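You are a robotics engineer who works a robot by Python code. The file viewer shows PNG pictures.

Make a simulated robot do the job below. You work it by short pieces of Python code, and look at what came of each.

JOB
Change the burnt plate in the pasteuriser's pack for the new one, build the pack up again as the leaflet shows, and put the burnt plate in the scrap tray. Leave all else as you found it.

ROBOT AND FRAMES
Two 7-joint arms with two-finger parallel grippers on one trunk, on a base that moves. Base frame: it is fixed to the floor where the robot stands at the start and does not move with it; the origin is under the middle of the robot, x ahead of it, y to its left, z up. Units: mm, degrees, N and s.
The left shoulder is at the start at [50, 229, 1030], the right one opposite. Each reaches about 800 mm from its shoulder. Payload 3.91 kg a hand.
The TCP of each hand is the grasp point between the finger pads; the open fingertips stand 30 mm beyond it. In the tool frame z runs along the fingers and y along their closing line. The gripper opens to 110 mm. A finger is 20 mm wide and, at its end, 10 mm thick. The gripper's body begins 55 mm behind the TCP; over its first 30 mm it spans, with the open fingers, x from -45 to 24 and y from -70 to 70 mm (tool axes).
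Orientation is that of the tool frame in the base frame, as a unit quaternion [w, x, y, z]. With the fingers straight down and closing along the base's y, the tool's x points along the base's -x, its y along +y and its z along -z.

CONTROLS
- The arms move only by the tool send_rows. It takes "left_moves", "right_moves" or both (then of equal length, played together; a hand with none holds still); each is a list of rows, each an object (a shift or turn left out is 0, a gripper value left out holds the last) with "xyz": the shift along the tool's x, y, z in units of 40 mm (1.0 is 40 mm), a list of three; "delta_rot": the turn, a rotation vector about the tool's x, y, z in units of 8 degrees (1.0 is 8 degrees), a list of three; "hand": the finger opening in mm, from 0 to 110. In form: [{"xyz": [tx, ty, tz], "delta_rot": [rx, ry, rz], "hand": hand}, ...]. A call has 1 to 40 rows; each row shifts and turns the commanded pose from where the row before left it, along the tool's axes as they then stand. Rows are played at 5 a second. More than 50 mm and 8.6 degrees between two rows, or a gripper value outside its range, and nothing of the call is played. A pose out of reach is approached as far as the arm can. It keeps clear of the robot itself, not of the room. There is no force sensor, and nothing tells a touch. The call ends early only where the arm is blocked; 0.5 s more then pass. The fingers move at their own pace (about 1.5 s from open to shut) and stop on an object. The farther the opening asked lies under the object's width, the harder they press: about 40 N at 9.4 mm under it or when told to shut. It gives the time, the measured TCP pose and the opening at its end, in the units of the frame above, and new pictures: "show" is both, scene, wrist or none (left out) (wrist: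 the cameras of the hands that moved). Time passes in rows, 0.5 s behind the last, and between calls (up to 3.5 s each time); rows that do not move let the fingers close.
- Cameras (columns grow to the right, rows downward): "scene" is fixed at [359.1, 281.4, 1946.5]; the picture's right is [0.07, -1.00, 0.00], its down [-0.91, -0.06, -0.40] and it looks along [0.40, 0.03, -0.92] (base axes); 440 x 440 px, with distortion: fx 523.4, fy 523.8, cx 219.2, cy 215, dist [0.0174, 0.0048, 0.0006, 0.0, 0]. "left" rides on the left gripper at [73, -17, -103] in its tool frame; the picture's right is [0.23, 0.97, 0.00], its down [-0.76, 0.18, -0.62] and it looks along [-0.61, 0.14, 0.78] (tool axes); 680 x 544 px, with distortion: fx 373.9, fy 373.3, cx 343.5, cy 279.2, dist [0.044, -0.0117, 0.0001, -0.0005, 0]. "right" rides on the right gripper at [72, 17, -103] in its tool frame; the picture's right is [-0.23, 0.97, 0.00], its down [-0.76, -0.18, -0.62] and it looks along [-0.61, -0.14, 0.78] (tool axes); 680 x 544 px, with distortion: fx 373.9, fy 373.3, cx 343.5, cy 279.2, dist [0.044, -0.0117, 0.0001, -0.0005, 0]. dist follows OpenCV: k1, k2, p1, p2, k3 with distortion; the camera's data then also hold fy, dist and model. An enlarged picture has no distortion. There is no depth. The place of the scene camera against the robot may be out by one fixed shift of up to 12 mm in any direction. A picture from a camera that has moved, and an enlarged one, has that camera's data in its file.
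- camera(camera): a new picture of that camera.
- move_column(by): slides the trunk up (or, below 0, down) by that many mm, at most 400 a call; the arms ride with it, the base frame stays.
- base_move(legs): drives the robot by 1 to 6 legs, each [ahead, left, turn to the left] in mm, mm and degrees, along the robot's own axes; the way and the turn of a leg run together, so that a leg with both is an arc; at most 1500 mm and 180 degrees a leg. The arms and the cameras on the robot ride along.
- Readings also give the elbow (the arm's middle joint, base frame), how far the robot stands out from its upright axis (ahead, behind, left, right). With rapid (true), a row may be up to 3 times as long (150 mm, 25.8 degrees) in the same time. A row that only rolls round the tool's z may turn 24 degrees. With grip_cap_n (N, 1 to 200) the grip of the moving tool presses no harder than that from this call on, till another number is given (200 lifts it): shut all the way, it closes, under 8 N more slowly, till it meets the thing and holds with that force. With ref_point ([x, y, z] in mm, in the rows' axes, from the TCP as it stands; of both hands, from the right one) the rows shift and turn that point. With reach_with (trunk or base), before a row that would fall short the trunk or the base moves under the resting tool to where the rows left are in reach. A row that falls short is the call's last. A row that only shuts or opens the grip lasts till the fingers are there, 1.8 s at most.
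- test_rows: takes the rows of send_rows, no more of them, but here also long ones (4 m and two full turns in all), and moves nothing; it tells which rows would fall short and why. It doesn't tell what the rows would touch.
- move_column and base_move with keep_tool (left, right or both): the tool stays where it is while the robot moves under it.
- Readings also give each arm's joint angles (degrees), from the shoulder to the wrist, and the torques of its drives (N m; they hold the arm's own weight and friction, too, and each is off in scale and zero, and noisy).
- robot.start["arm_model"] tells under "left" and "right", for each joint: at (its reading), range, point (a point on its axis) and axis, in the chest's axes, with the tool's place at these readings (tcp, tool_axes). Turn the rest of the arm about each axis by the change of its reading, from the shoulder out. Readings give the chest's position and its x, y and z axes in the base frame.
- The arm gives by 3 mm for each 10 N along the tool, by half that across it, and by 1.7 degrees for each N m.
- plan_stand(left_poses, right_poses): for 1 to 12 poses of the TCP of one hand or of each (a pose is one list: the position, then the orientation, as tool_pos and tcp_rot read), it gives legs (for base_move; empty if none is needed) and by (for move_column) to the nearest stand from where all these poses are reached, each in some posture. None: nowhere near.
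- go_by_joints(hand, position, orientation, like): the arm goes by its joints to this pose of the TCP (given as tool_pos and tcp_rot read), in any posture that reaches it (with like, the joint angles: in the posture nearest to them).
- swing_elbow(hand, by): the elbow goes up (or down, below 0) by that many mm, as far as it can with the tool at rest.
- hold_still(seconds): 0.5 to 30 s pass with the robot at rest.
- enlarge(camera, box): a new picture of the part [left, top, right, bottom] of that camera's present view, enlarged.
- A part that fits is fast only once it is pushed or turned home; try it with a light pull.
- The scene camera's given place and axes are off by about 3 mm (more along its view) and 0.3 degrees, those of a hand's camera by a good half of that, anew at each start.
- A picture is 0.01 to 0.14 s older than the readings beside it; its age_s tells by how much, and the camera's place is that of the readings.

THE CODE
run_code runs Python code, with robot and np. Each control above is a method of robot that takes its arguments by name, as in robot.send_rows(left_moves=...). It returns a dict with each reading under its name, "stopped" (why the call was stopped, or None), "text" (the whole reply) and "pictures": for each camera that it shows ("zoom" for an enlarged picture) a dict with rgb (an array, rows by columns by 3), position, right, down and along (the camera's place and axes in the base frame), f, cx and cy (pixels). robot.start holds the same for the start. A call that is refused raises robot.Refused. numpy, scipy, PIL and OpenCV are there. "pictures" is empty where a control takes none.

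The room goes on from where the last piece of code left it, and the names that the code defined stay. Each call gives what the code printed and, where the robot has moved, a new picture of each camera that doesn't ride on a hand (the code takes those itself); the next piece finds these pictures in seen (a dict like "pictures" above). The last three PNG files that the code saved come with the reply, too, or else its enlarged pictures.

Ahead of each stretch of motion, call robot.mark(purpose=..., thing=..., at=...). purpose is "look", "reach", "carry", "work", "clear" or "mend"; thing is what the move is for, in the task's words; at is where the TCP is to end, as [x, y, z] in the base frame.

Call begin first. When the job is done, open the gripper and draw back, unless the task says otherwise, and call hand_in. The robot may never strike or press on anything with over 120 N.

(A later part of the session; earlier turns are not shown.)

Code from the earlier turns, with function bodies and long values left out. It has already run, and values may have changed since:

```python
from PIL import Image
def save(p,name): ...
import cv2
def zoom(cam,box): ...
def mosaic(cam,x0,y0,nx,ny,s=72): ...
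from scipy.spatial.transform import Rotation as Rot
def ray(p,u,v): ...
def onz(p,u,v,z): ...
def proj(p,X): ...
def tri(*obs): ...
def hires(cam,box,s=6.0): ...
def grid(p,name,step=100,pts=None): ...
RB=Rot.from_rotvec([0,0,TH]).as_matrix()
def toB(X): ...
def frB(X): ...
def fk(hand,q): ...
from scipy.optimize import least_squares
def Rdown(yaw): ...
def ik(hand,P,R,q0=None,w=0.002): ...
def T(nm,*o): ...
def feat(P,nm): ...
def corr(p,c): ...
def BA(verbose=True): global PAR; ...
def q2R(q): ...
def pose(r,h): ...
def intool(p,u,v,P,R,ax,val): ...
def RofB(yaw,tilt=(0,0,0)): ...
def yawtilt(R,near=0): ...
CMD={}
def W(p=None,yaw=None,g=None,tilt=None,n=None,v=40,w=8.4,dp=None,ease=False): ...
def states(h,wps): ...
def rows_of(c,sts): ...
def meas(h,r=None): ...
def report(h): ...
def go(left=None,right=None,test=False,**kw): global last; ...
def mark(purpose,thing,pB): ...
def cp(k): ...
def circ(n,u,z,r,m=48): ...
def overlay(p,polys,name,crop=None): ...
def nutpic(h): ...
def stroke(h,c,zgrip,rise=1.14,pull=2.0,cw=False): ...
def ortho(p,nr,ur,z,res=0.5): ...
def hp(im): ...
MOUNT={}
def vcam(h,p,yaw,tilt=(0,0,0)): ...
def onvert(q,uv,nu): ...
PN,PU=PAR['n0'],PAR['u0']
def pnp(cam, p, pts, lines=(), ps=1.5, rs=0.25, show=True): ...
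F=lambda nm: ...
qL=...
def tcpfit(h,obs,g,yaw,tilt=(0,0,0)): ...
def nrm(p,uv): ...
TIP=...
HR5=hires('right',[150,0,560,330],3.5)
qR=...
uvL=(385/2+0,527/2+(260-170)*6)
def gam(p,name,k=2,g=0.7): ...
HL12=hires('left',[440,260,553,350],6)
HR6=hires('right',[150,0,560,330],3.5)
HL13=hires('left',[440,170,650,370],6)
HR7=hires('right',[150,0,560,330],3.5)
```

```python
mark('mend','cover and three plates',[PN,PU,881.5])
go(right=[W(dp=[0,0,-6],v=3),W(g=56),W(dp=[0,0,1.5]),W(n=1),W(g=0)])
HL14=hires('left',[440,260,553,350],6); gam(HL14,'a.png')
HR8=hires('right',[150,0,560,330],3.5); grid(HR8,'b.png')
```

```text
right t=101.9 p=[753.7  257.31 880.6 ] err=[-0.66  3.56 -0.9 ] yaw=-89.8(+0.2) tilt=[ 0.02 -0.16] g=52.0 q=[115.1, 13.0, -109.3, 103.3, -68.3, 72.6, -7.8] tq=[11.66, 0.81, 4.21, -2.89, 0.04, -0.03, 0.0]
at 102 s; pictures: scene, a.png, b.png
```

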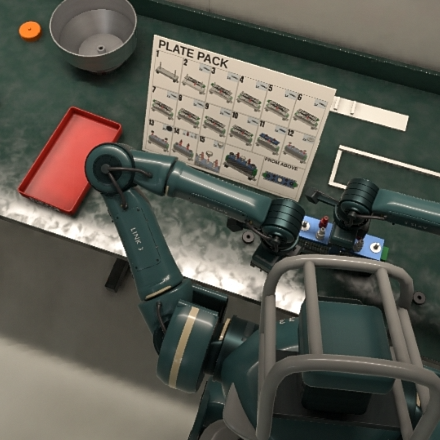

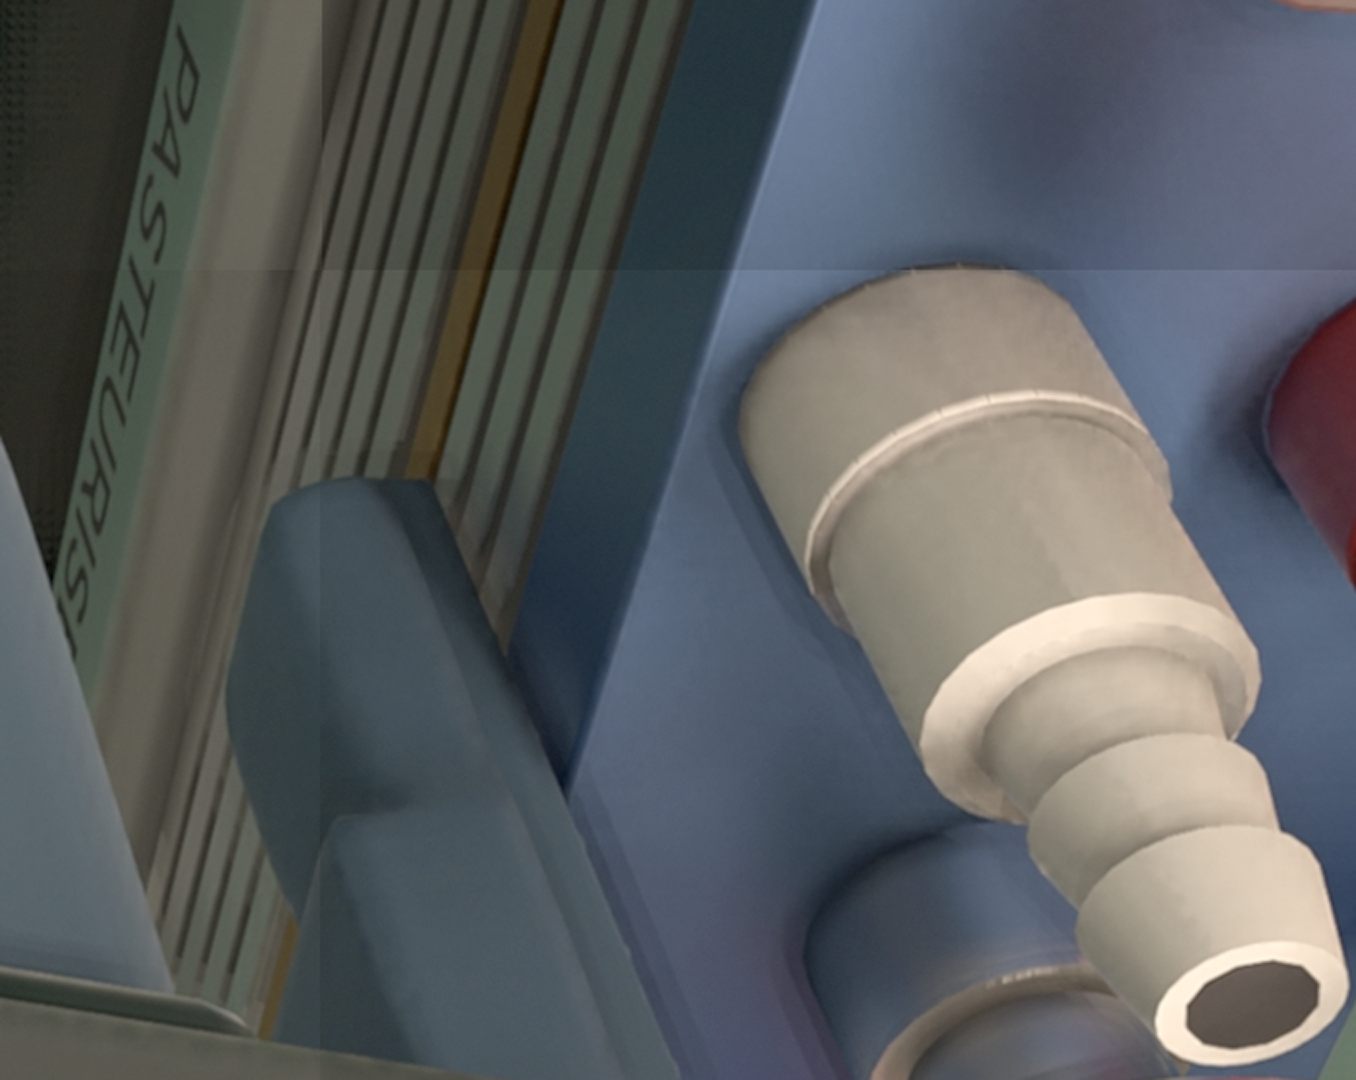

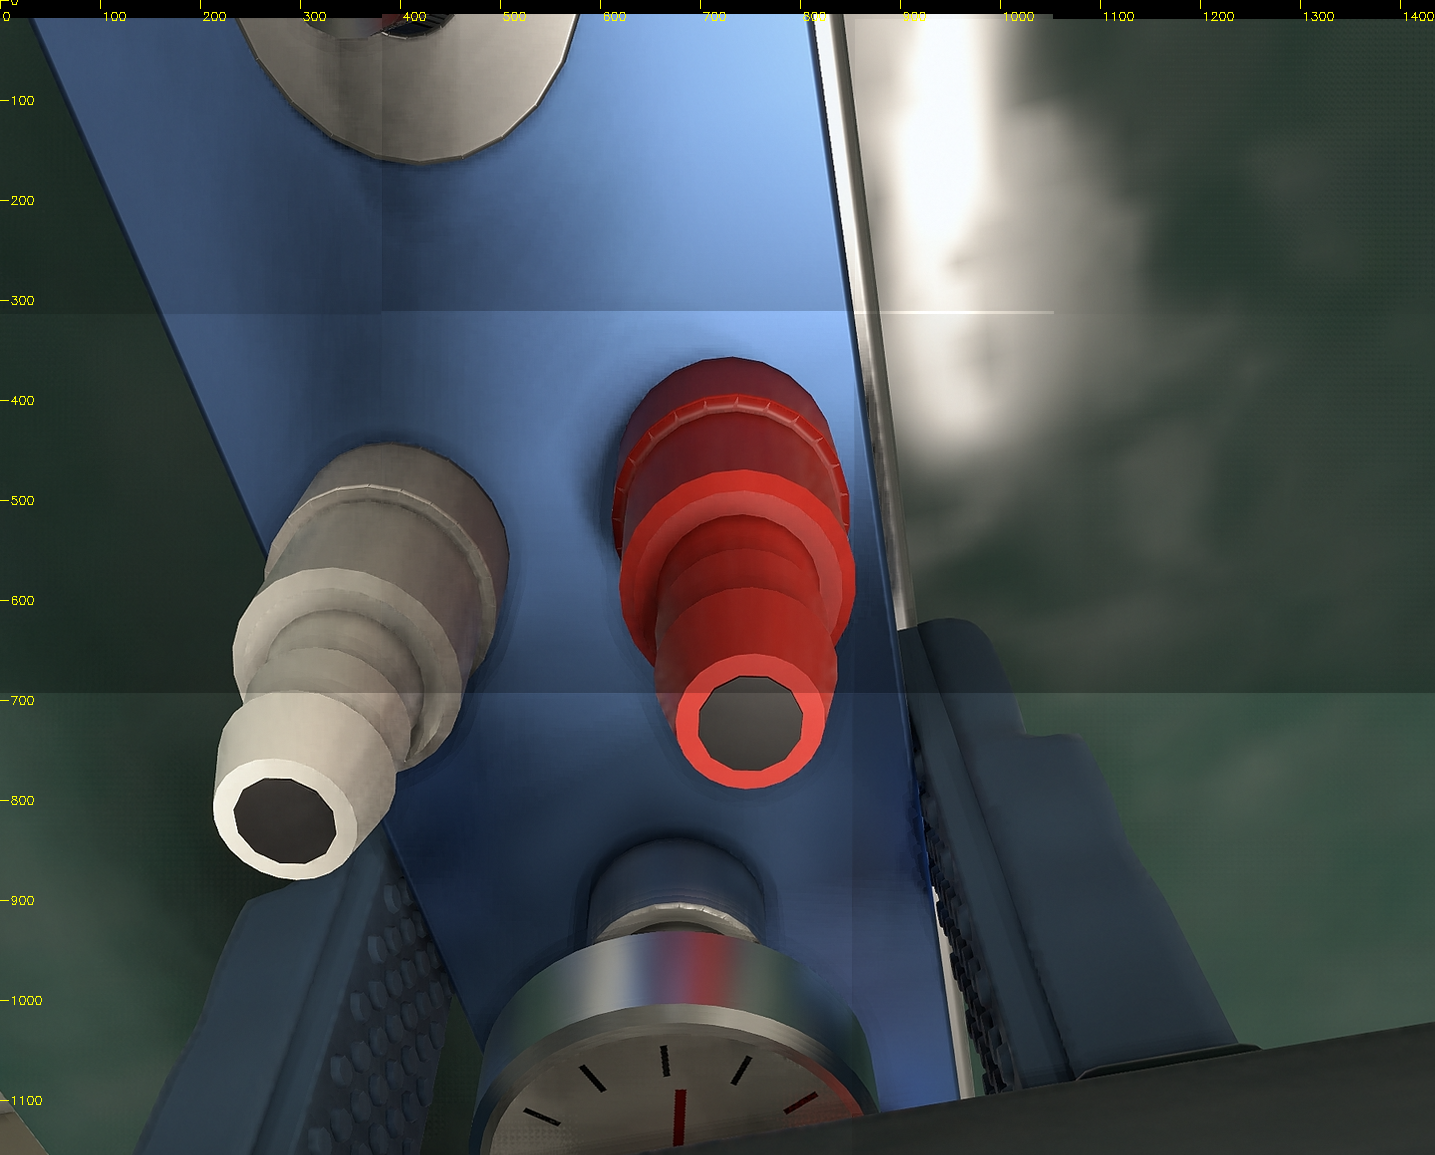

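```python
GRIP_STACK=dict(CMD['right'])
mark('carry','cover and three plates',[852,225,810])
go(right=[W(dp=[0,0,7],v=3.5)])
HL15=hires('left',[440,170,650,370],6); gam(HL15,'a.png',1)
```

```text
right t=102.7 p=[753.22 256.04 886.1 ] err=[-1.15  2.29 -2.4 ] yaw=-89.9(+0.1) tilt=[-0.09  0.07] g=52.0 q=[115.6, 13.2, -108.9, 103.4, -67.8, 73.1, -7.8] tq=[13.45, 1.09, 5.59, -3.67, 0.08, 0.04, -0.06]
at 103 s; pictures: scene, a.png
```

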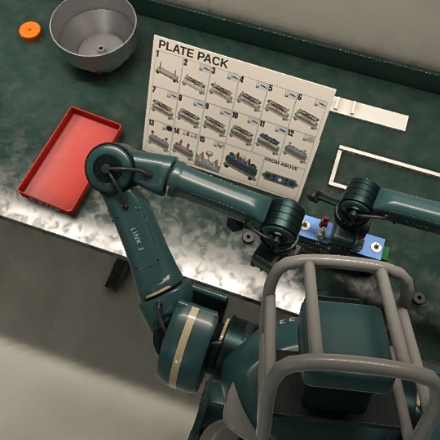

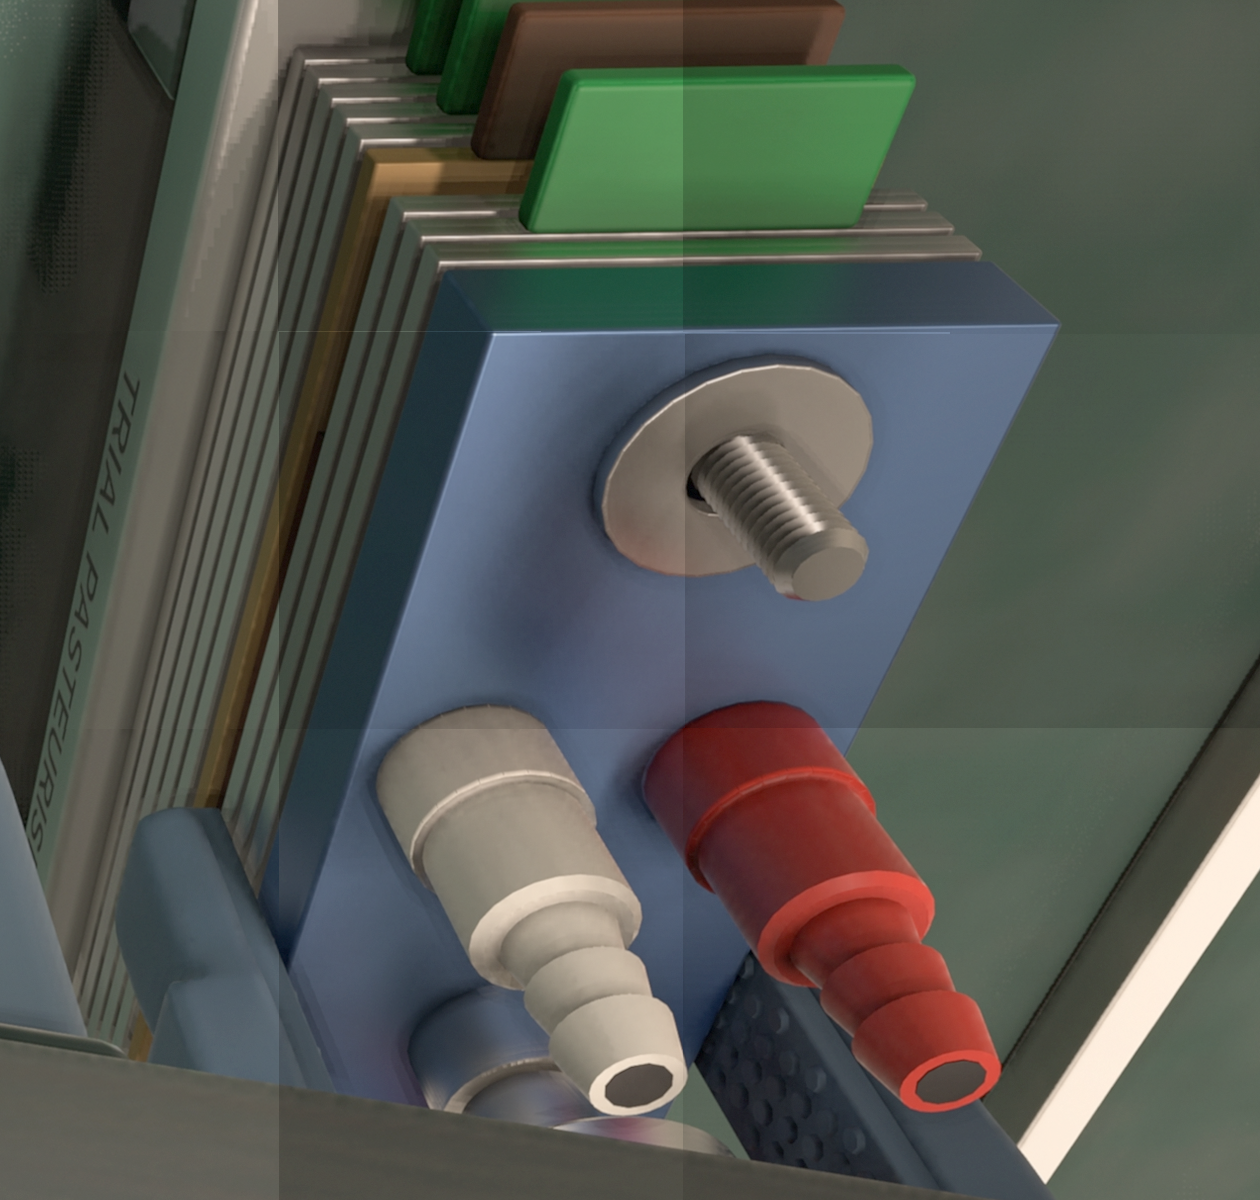

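```python
go(right=[W([PN+0.3,PU,932],v=9),W([PN+0.3,PU,946],v=7)])
HL16=hires('left',[440,150,680,400],5); gam(HL16,'a.png',1,0.8)
HR9=hires('right',[150,0,560,330],3.5); grid(HR9,'b.png')
```

```text
right t=104.4 p=[753.24 255.95 947.3 ] err=[-1.12  2.69  1.3 ] yaw=-89.8(+0.2) tilt=[-0.07 -0.09] g=52.0 q=[120.2, 14.5, -103.6, 100.7, -62.1, 80.2, -10.4] tq=[13.06, 1.39, 5.34, -4.88, -0.03, 0.03, -0.04]
at 104 s; pictures: scene, a.png, b.png
```

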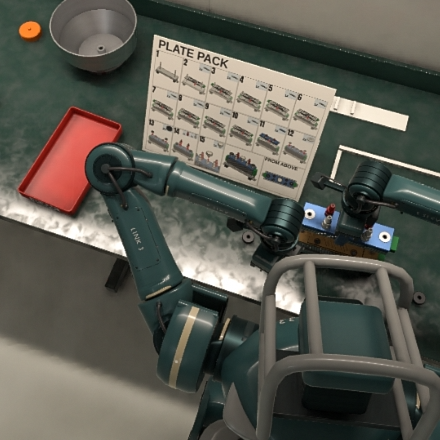

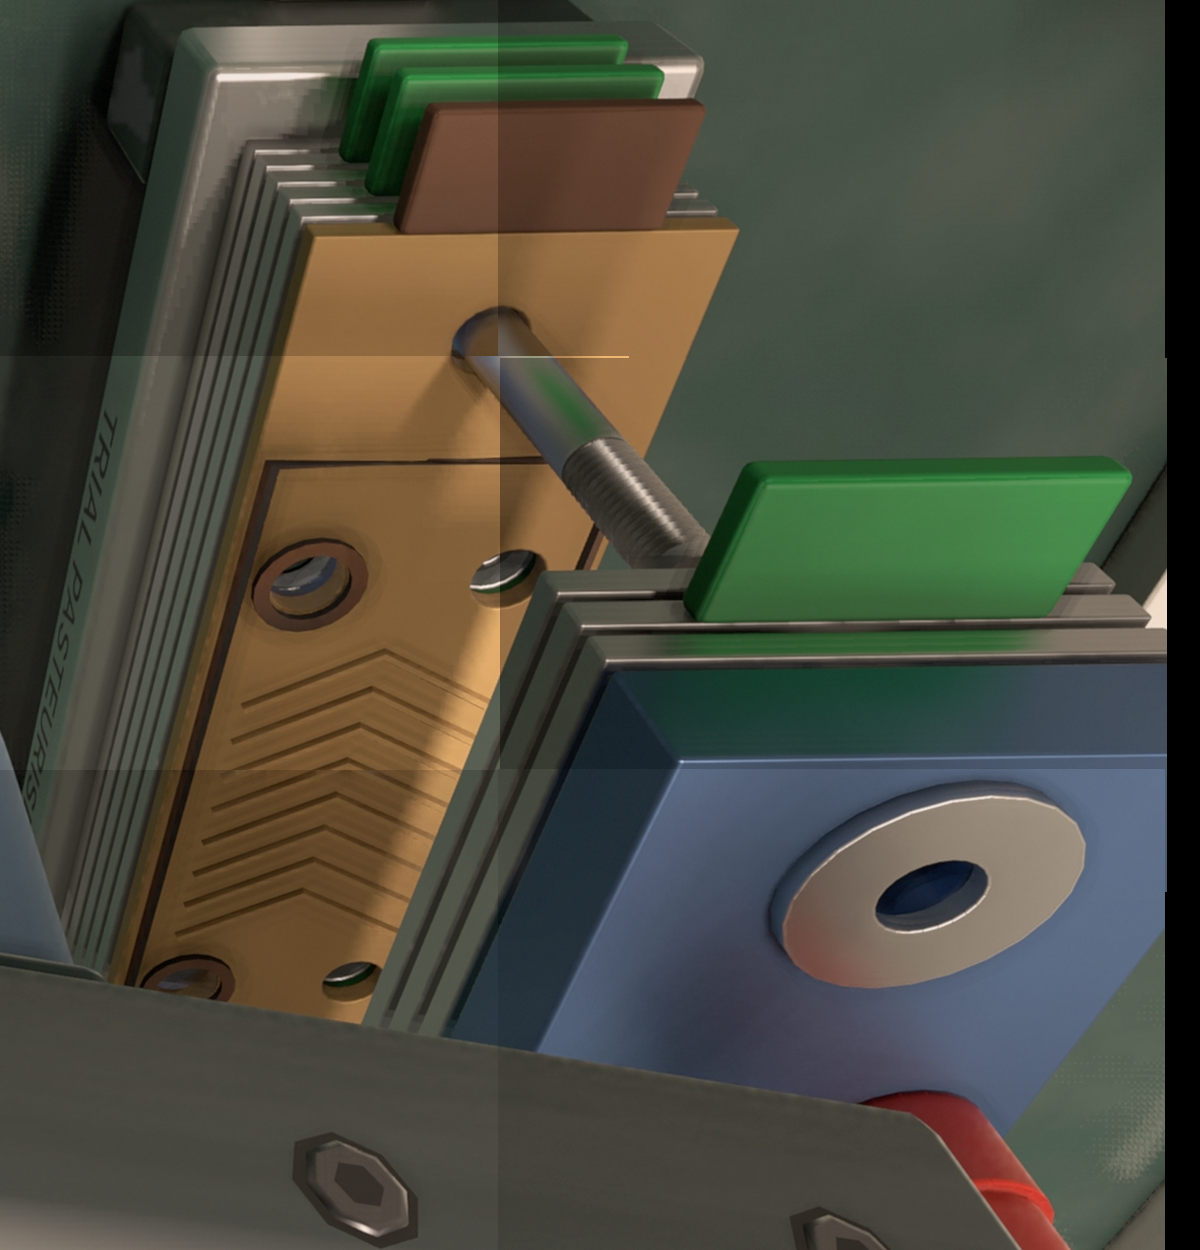

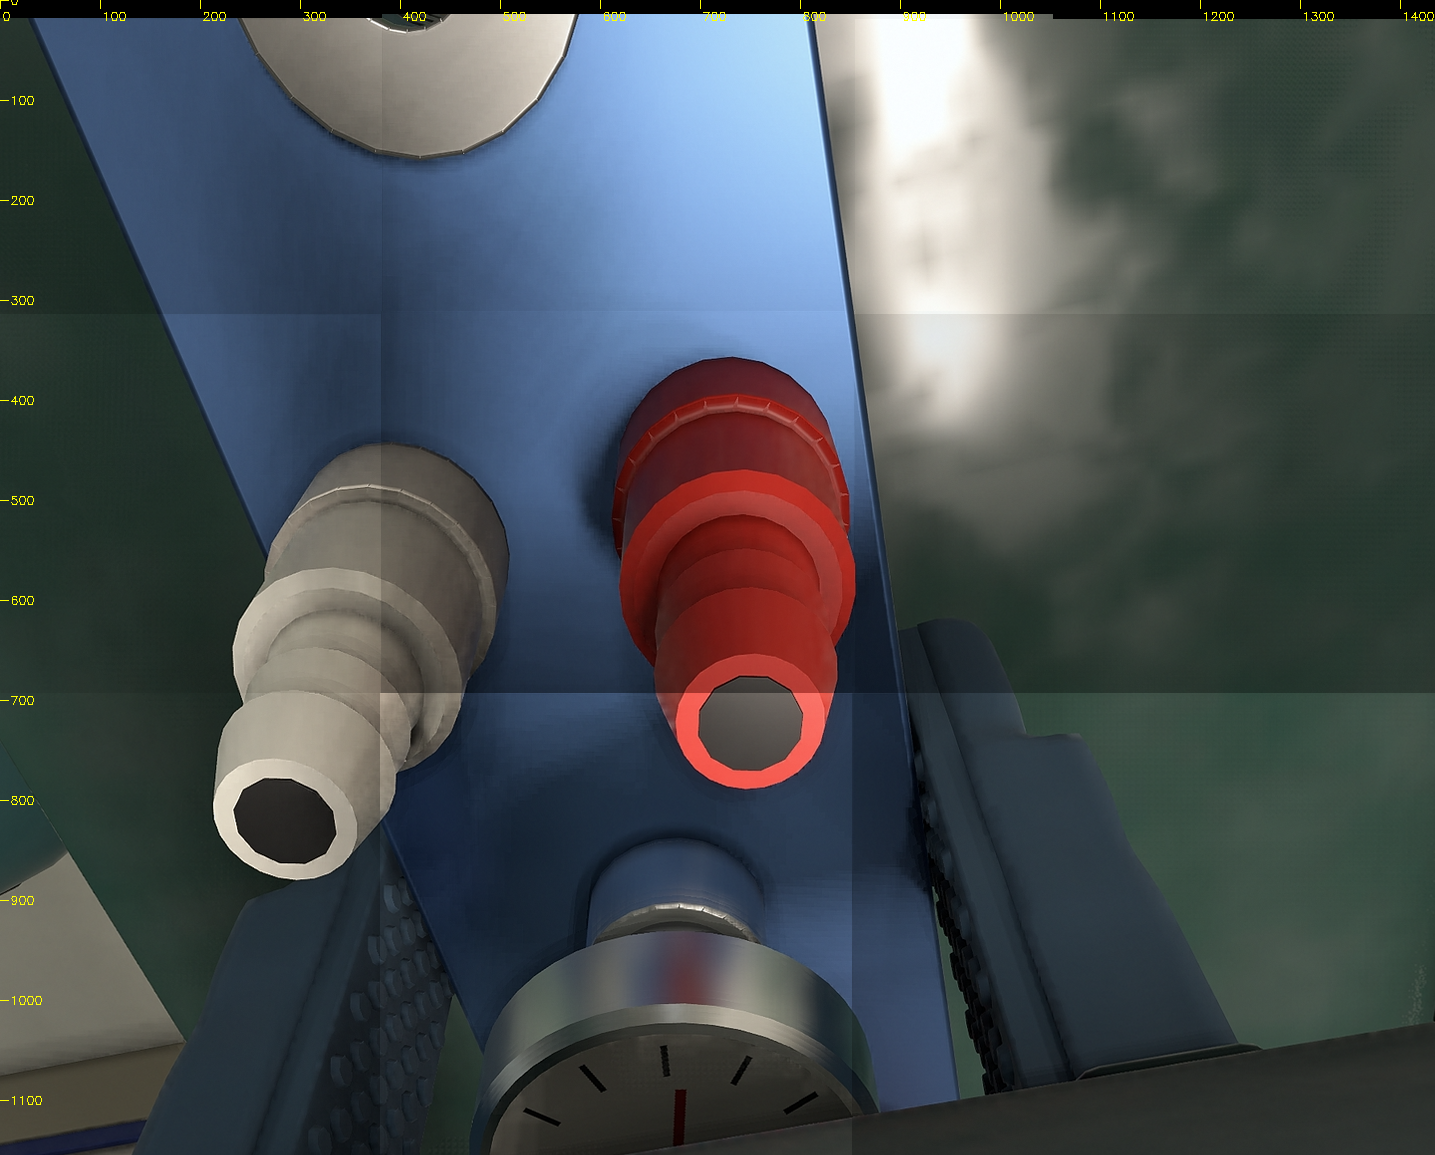

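```python
SH3=hires('scene',[272,170,410,275],9); grid(SH3,'c.png')
OUT_REF=dict(CMD['right']); OUT_READ=meas('right')
SN,SU=853,215
go(right=[W([770,247,951],v=10),W([825,226,945],v=22),W([848,217,915],v=22),W([SN,SU,860],v=22),W([SN,SU,826],v=17),W([SN,SU,816],v=5),W([SN,SU,812],v=2),W(n=1)])
HR10=hires('right',[150,0,560,330],3.5); grid(HR10,'b.png')
HL17=hires('left',[440,150,680,400],5); gam(HL17,'a.png',1,0.8)
```

```text
right t=107.9 p=[852.23 218.49 810.5 ] err=[-0.77  3.49 -1.5 ] yaw=-89.8(+0.2) tilt=[-0.07 -0.09] g=52.0 q=[103.5, 14.1, -113.9, 85.1, -74.5, 71.3, -24.8] tq=[15.91, 0.15, 5.87, -3.01, -0.01, -0.12, -0.1]
at 108 s; pictures: scene, c.png, b.png, a.png
```

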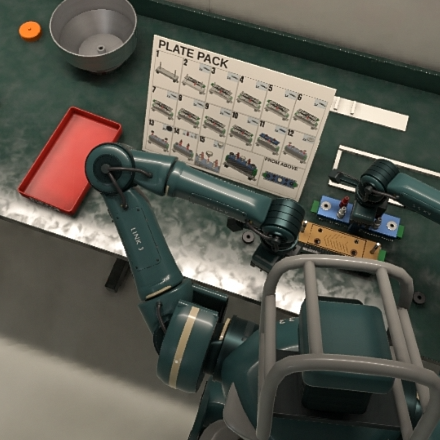

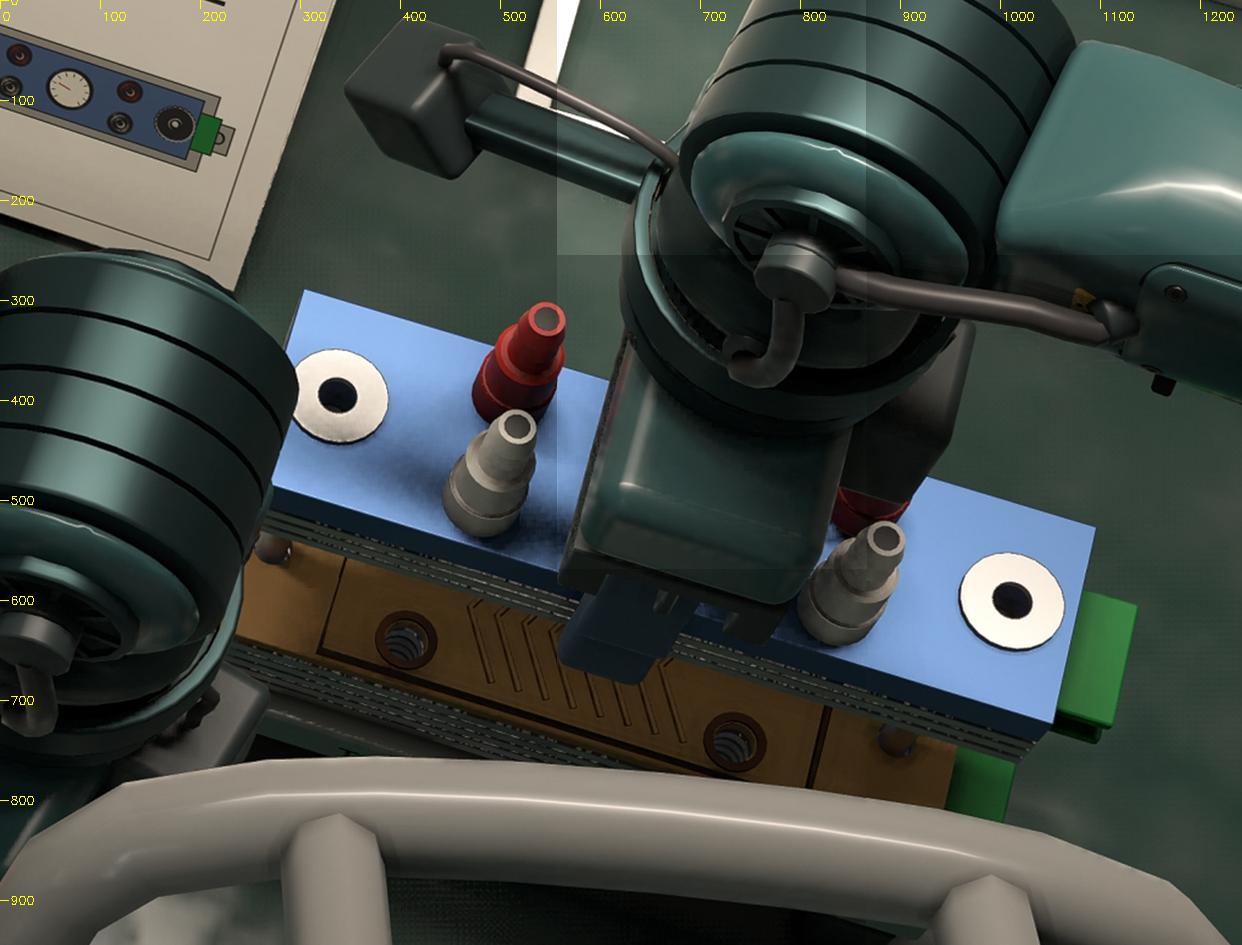

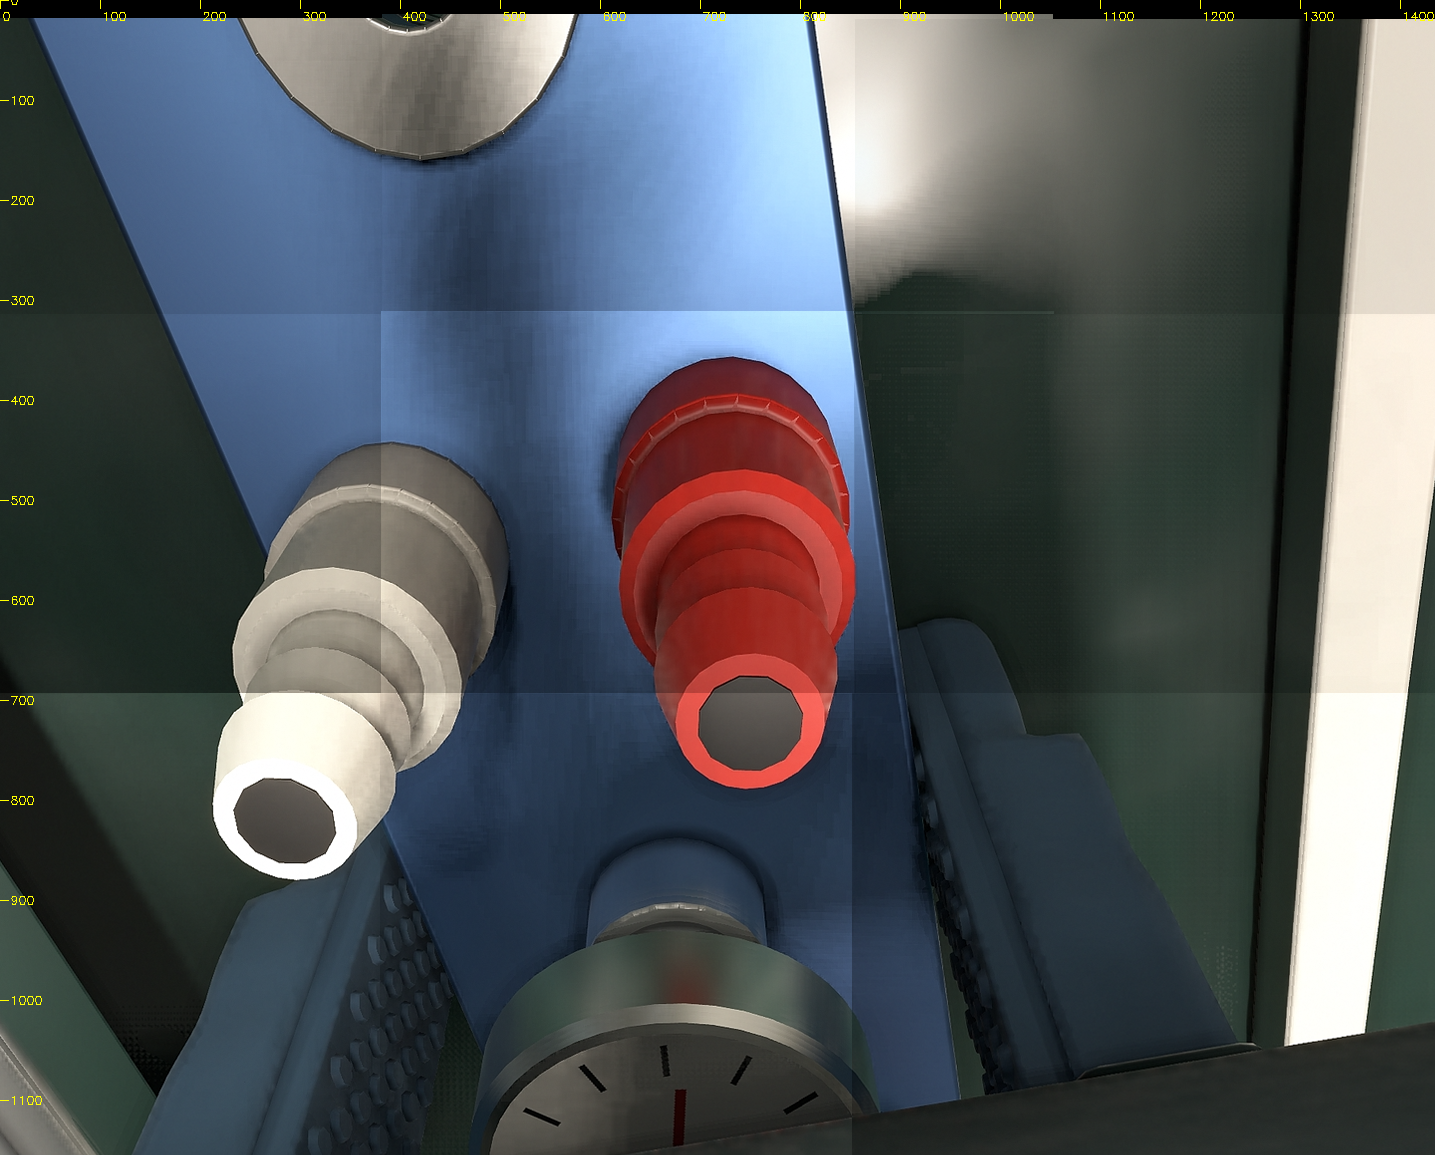

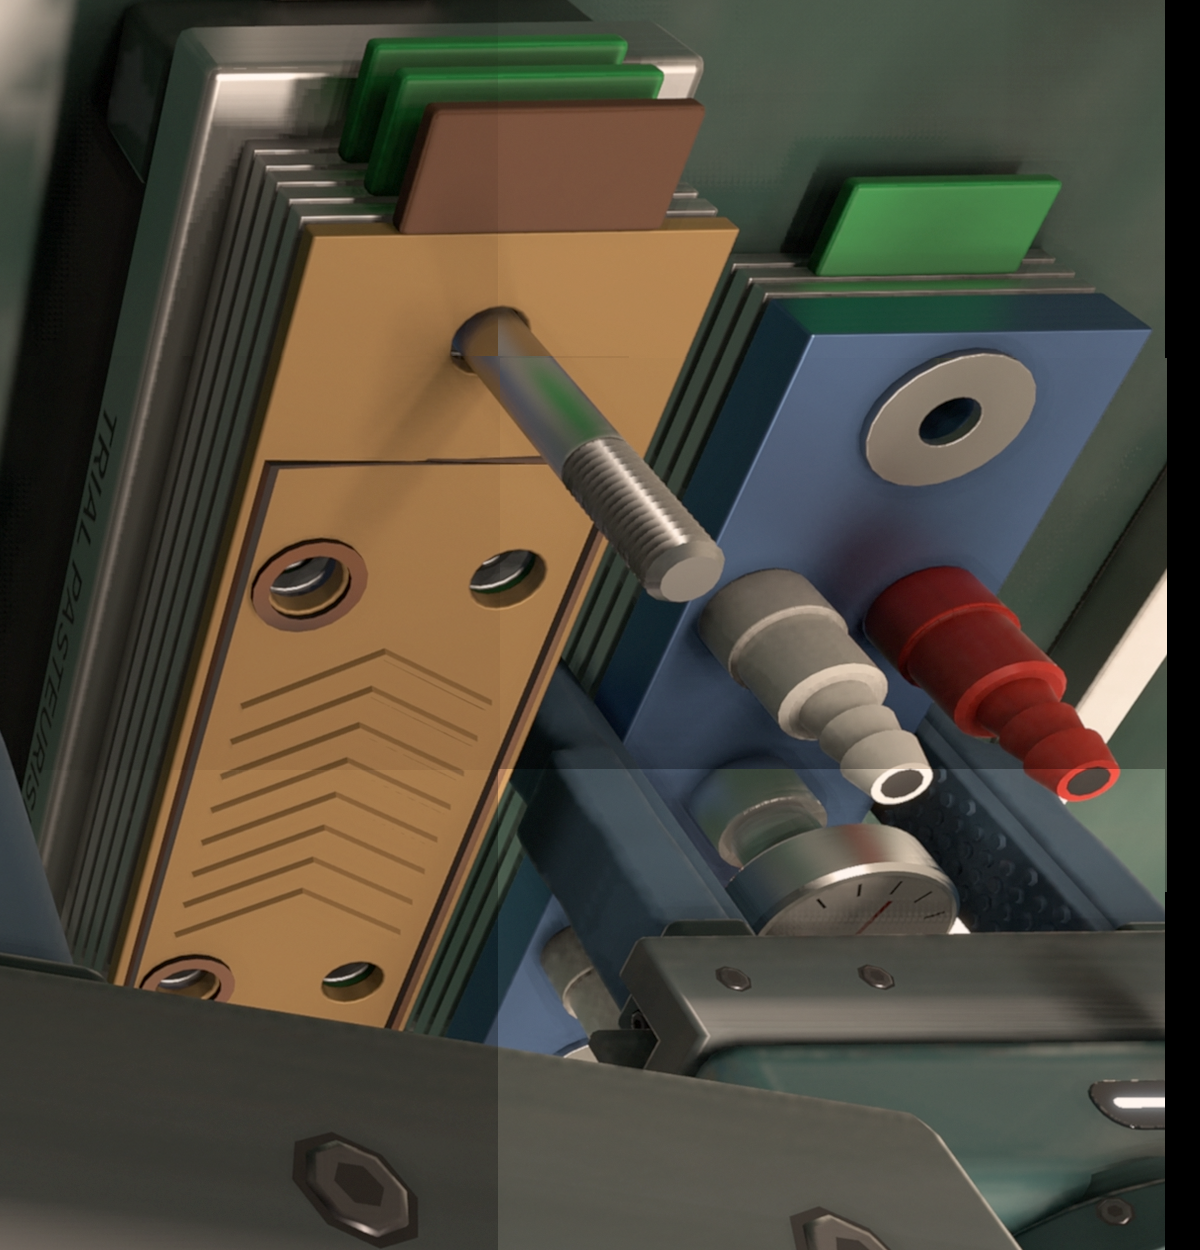

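```python
qL17=pnp('left',HL17,[(F('base_NL'),(217,74)),(F('base_FL'),(699,66)),(F('rod_L'),(689,577))]+
   [(np.r_[F('cov_NL')[:2]+[-.2,0],819.1+5.02*i],uv) for i,uv in ((0,(254,153)),(2,(277,186)),(4,(302,219)),(5,(315,238)))]+[(np.r_[F('cov_FL')[:2]+[.2,0],844.2],(738,231))])
SH4=hires('scene',[290,165,420,275],9); grid(SH4,'a.png')
def stackfit(obs,x0):
    def X(x,nm):
        l=F(nm)-[PN,PU,0]; c,s=np.cos(np.radians(x[3])),np.sin(np.radians(x[3]))
        return np.array([x[0]+c*l[0]-s*l[1],x[1]+s*l[0]+c*l[1],l[2]+x[2]])
    f=lambda x: np.concatenate([proj(q,frB(X(x,nm)))[0]-uv for q,nm,uv in obs])
    s=least_squares(f,x0); print('stack n,u,dz,yaw',s.x,s.fun.round(1)); return s.x
stackfit([(qL17,'cov_NL',(812,335)),(qL17,'cov_FL',(1151,329)),(qL17,'nip_NL',(902,783)),(qL17,'nip_FL',(1089,780)),(qL17,'gauge',(862,931))],[853,215,-70,0])
```

```text
pnp left [ 0.69  0.57  0.4   0.13 -0.27  0.1 ] res [ 0.9  2.6 -1.3  1.2  0.1  4.5 -0.3 -0.7  0.3 -1.7  0.5 -0.5  0.7 -1.5
 -0.9 -2.2]
stack n,u,dz,yaw [854.55 213.52 -71.83   0.53] [ 0.2  2.1 -1.  -0.4  1.6 -2.6  1.2 -3.4 -2.3  4.8]
at 108 s; pictures: a.png
```

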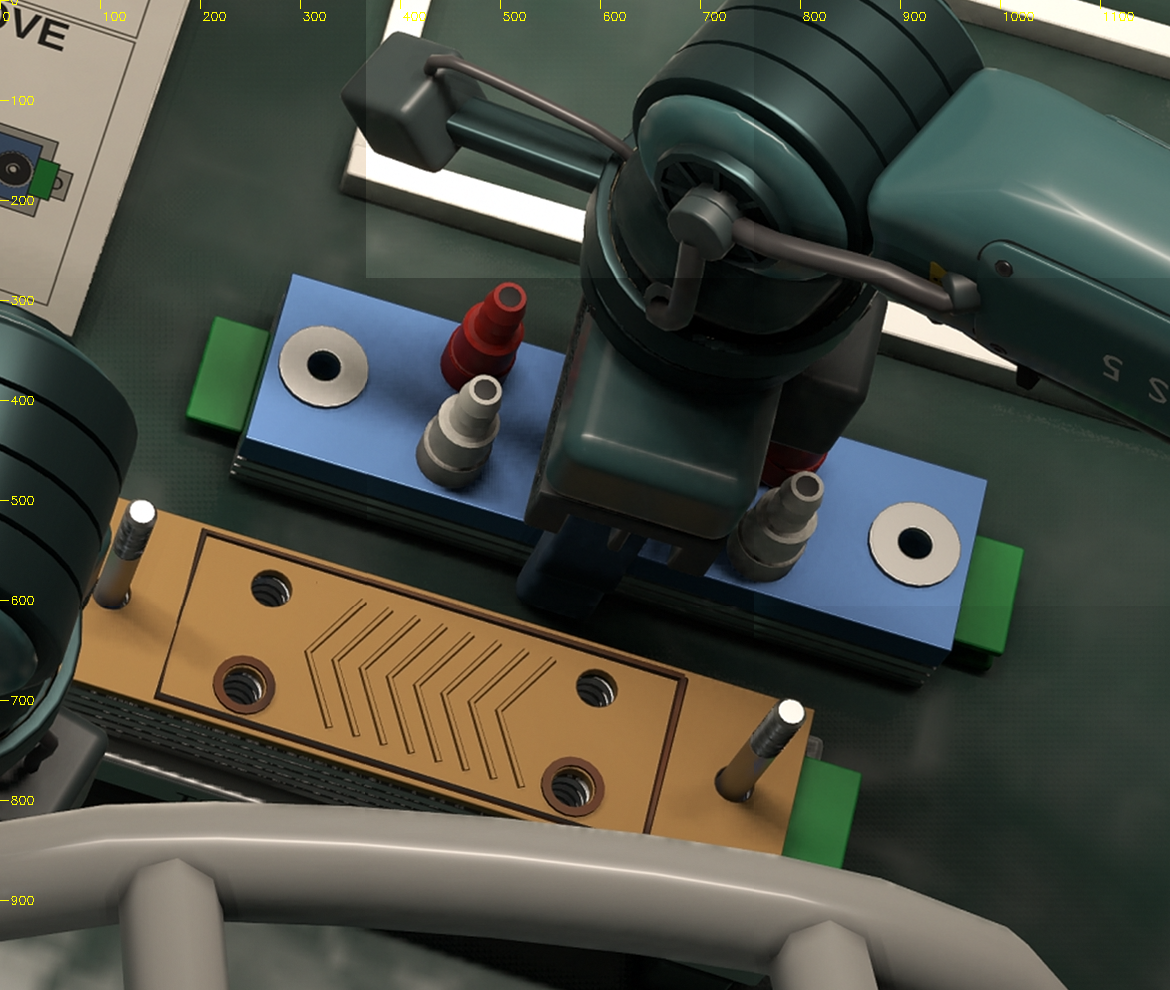

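```python
mark('clear','cover and three plates',[885,110,985])
go(right=[W(dp=[0,0,-1]),W(g=64),W(n=1)])
STACK_BENCH=dict(CMD['right'])
HR11=hires('right',[150,0,560,330],3.5); grid(HR11,'b.png')
wr=[W(dp=[0,0,20]),W(dp=[0,0,65],v=35),W([865,170,950],yaw=-123,g=70),W([890,105,985],yaw=-180)]
wl=[W(n=2),W([PN-8,PU+8,950],yaw=98,g=66),W([PN,PU,930],yaw=90),W([PN,PU,884],v=25)]
go(left=wl,right=wr,test=True)
mark('reach','burnt plate',[PN,PU,875])
go(left=wl,right=wr)
HL18=hires('left',[120,0,530,330],3.5); grid(HL18,'a.png')
R12=robot.camera(camera='right')['pictures']['right']; grid(R12,'c.png')
```

```text
right t=108.8 p=[851.85 216.83 810.4 ] err=[-1.15  1.83 -0.6 ] yaw=-89.8(+0.2) tilt=[-0.16 -0.02] g=63.8 q=[103.4, 14.3, -113.9, 85.4, -74.7, 71.1, -24.8] tq=[13.7, 0.18, 4.28, -2.22, 0.09, -0.01, -0.05]
24 rows every row is in reach
left t=114.4 p=[754.91 252.88 885.8 ] err=[ 0.84 -0.38  1.8 ] yaw=89.8(-0.2) tilt=[0.14 0.18] g=66.2 q=[95.5, 16.7, -87.8, 103.6, -83.9, 92.6, -2.6] tq=[14.54, 0.93, 5.15, -0.43, -0.07, 0.06, -0.08]
right t=114.4 p=[888.75 108.1  983.4 ] err=[-1.25  3.1  -1.6 ] yaw=-179.5(+0.5) tilt=[ 0.03 -0.23] g=69.9 q=[125.1, 24.0, -119.9, 77.9, -56.2, 84.8, 42.9] tq=[13.27, -0.78, 4.07, -4.44, -0.02, -0.06, -0.02]
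at 114 s; pictures: scene, b.png, a.png, c.png
```

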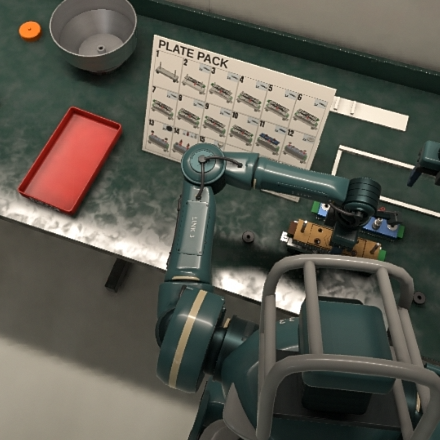

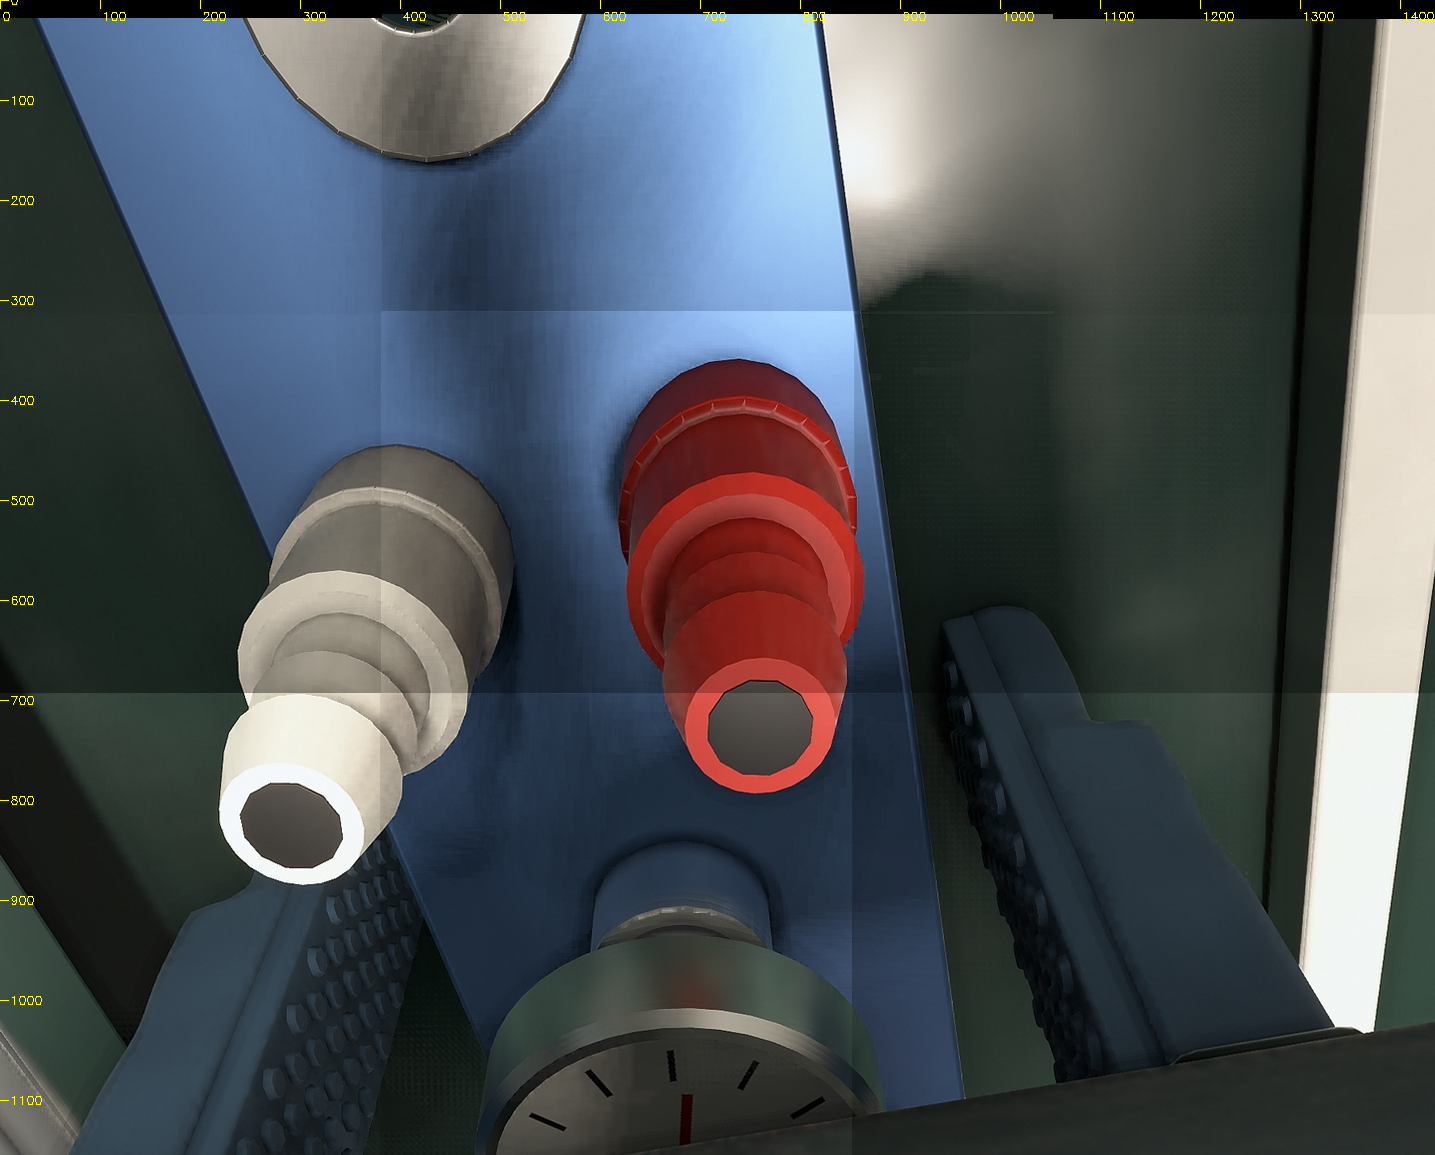

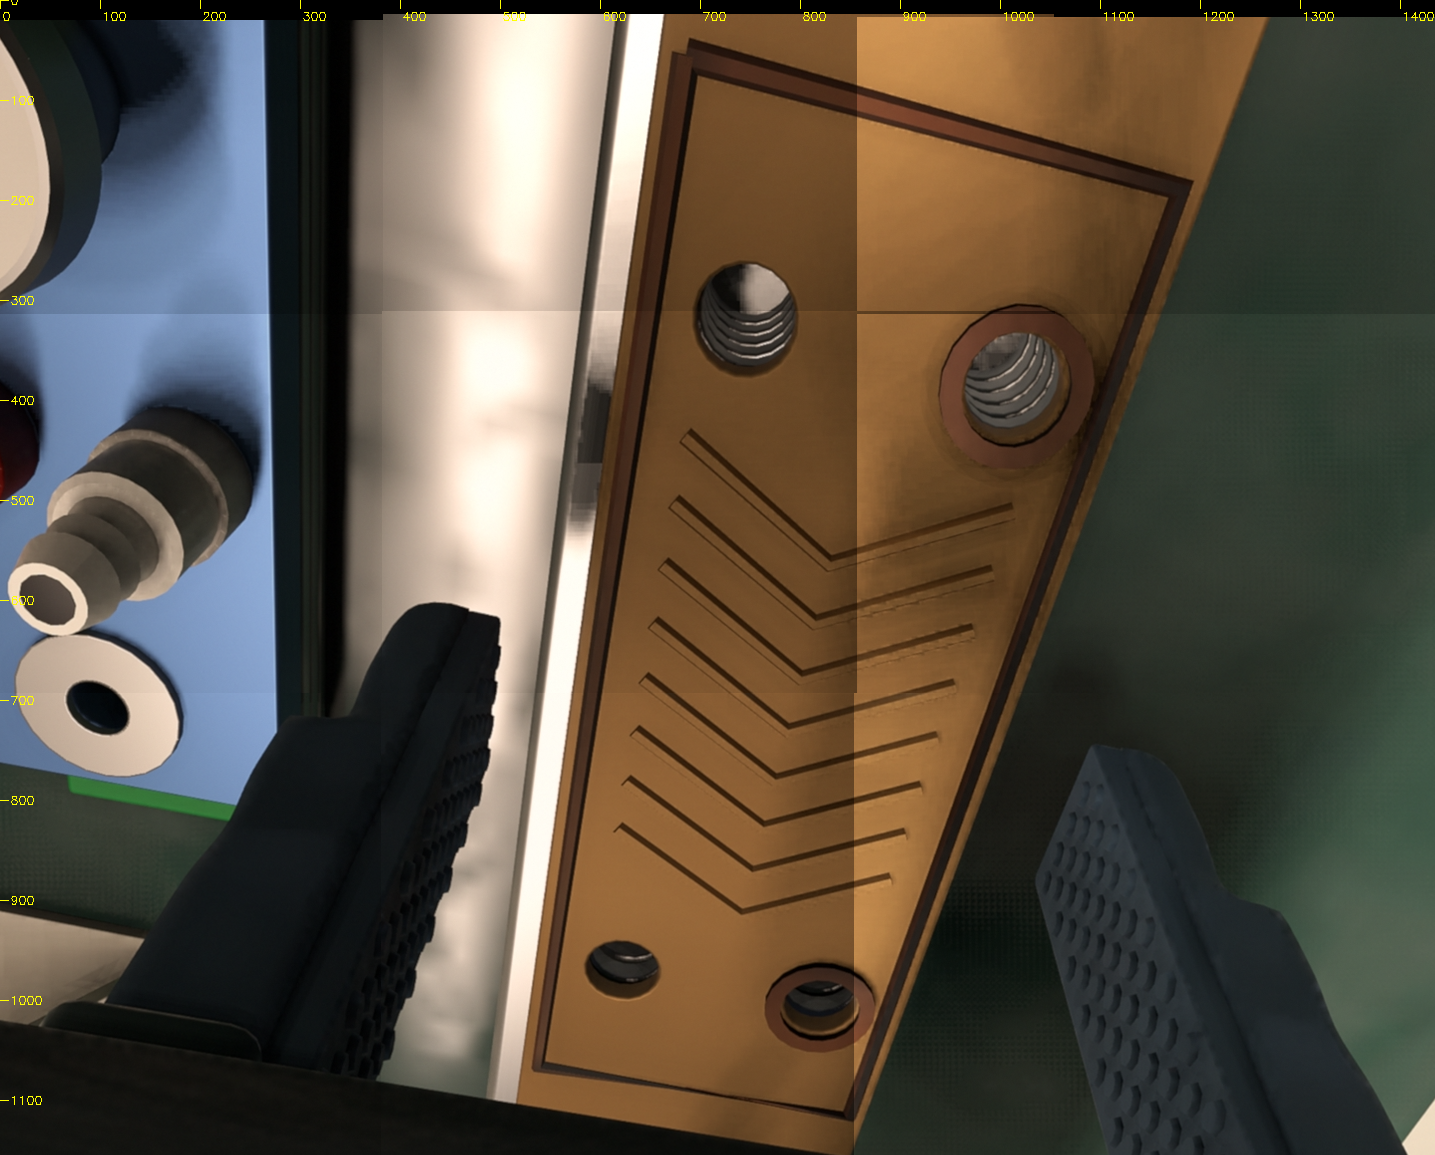

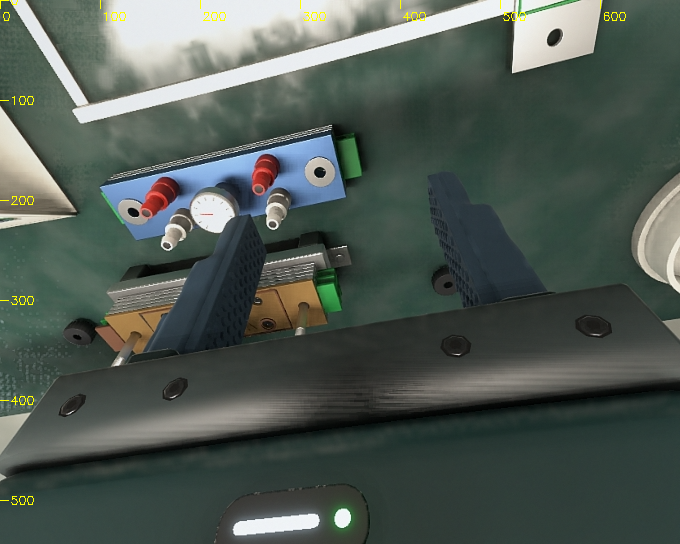

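```python
TIP['left']+= [(HL18,-1,66,(499,617)),(HL18,1,66,(1093,744))]
TIPV={'right':np.array([-63.6,-17.95,135.3])}
h='left'; m=MOUNT[h]; A=np.array([m['right'],m['down'],m['along']])
def f(x):
    Ac=Rot.from_rotvec(np.radians(x[4:7])).as_matrix()@A; res=[]
    for p,s,g,uv in TIP[h]:
        c=Ac@(x[:3]+np.array([0,s*(g/2+x[3]),0])); res+=list((c[:2]/c[2]-nrm(p,uv))*374/0.3)
    return np.r_[res,x[4:7]/0.2,(x[3]-0.97)/0.1]
s=least_squares(f,np.r_[-62,17,133,0,0,0,0]); print(h,s.x,s.fun.round(1), np.sqrt(np.diag(np.linalg.inv(s.jac.T@s.jac))))
TIPV['left']=s.x[:3]
def port(sn,su,z=844.3): return np.array([PN+14*sn,PU+42*su,z])
def edge(sn,z=844.3,w=25.9): return np.array([PN+w*sn,PU-90,z]),np.array([PN+w*sn,PU+90,z])
qL18=pnp('left',HL18,[(port(1,-1),(746,319)),(port(-1,-1,845.3),(1016,386)),(port(1,1),(623,969)),(port(-1,1,845.3),(820,1008))],
  [(*edge(1),(663,30)),(*edge(1),(517,1095)),(*edge(-1),(1266,30)),(*edge(-1),(857,1140))],ps=2.5)
tcpfit('left',[(qL18,1,-1,(499,617)),(qL18,1,1,(1093,744))],66+1.94,90)
print(toB(qL18['position'])+RB.T@RofB(90)@(TIPV['left']-[10,0,0]))
```

```text
left [-62.92  17.88 134.19   1.07   0.03  -0.09  -0.08] [ 0.6  0.4  0.2 -0.  -0.8 -0.6 -2.7 -0.7  0.7  0.1  2.   0.8  0.1 -0.5
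 -0.4  1. ] [0.53 0.52 0.56 0.08 0.2  0.19 0.1 ]
pnp left [ 1.06 -0.07  1.66  0.1  -0.01  0.09] res [ 0.3 -0.6  0.7  1.1 -0.1 -0.   0.2 -0.2 -0.6  0.4 -0.2 -0.8]
tcp [754.31 254.42 881.94] vs cmd [ 0.24  1.16 -2.06] [-0.3  1.6  0.3 -1.7]
[753.19 254.42 852.13]
at 114 s; pictures: none, as the robot has not moved
```

```python
go(left=[W([PN,PU-0.5,873.9],g=57,v=6),W(n=1)])
HL19=hires('left',[120,0,530,330],3.5); grid(HL19,'a.png')
```

```text
left t=115.2 p=[754.34 252.31 874.1 ] err=[ 0.27 -0.45  0.2 ] yaw=89.8(-0.2) tilt=[0.14 0.18] g=57.2 q=[94.5, 16.5, -88.6, 103.8, -85.1, 91.7, -2.4] tq=[14.18, -0.14, 5.22, -0.07, -0.17, 0.06, -0.1]
at 115 s; pictures: scene, a.png
```

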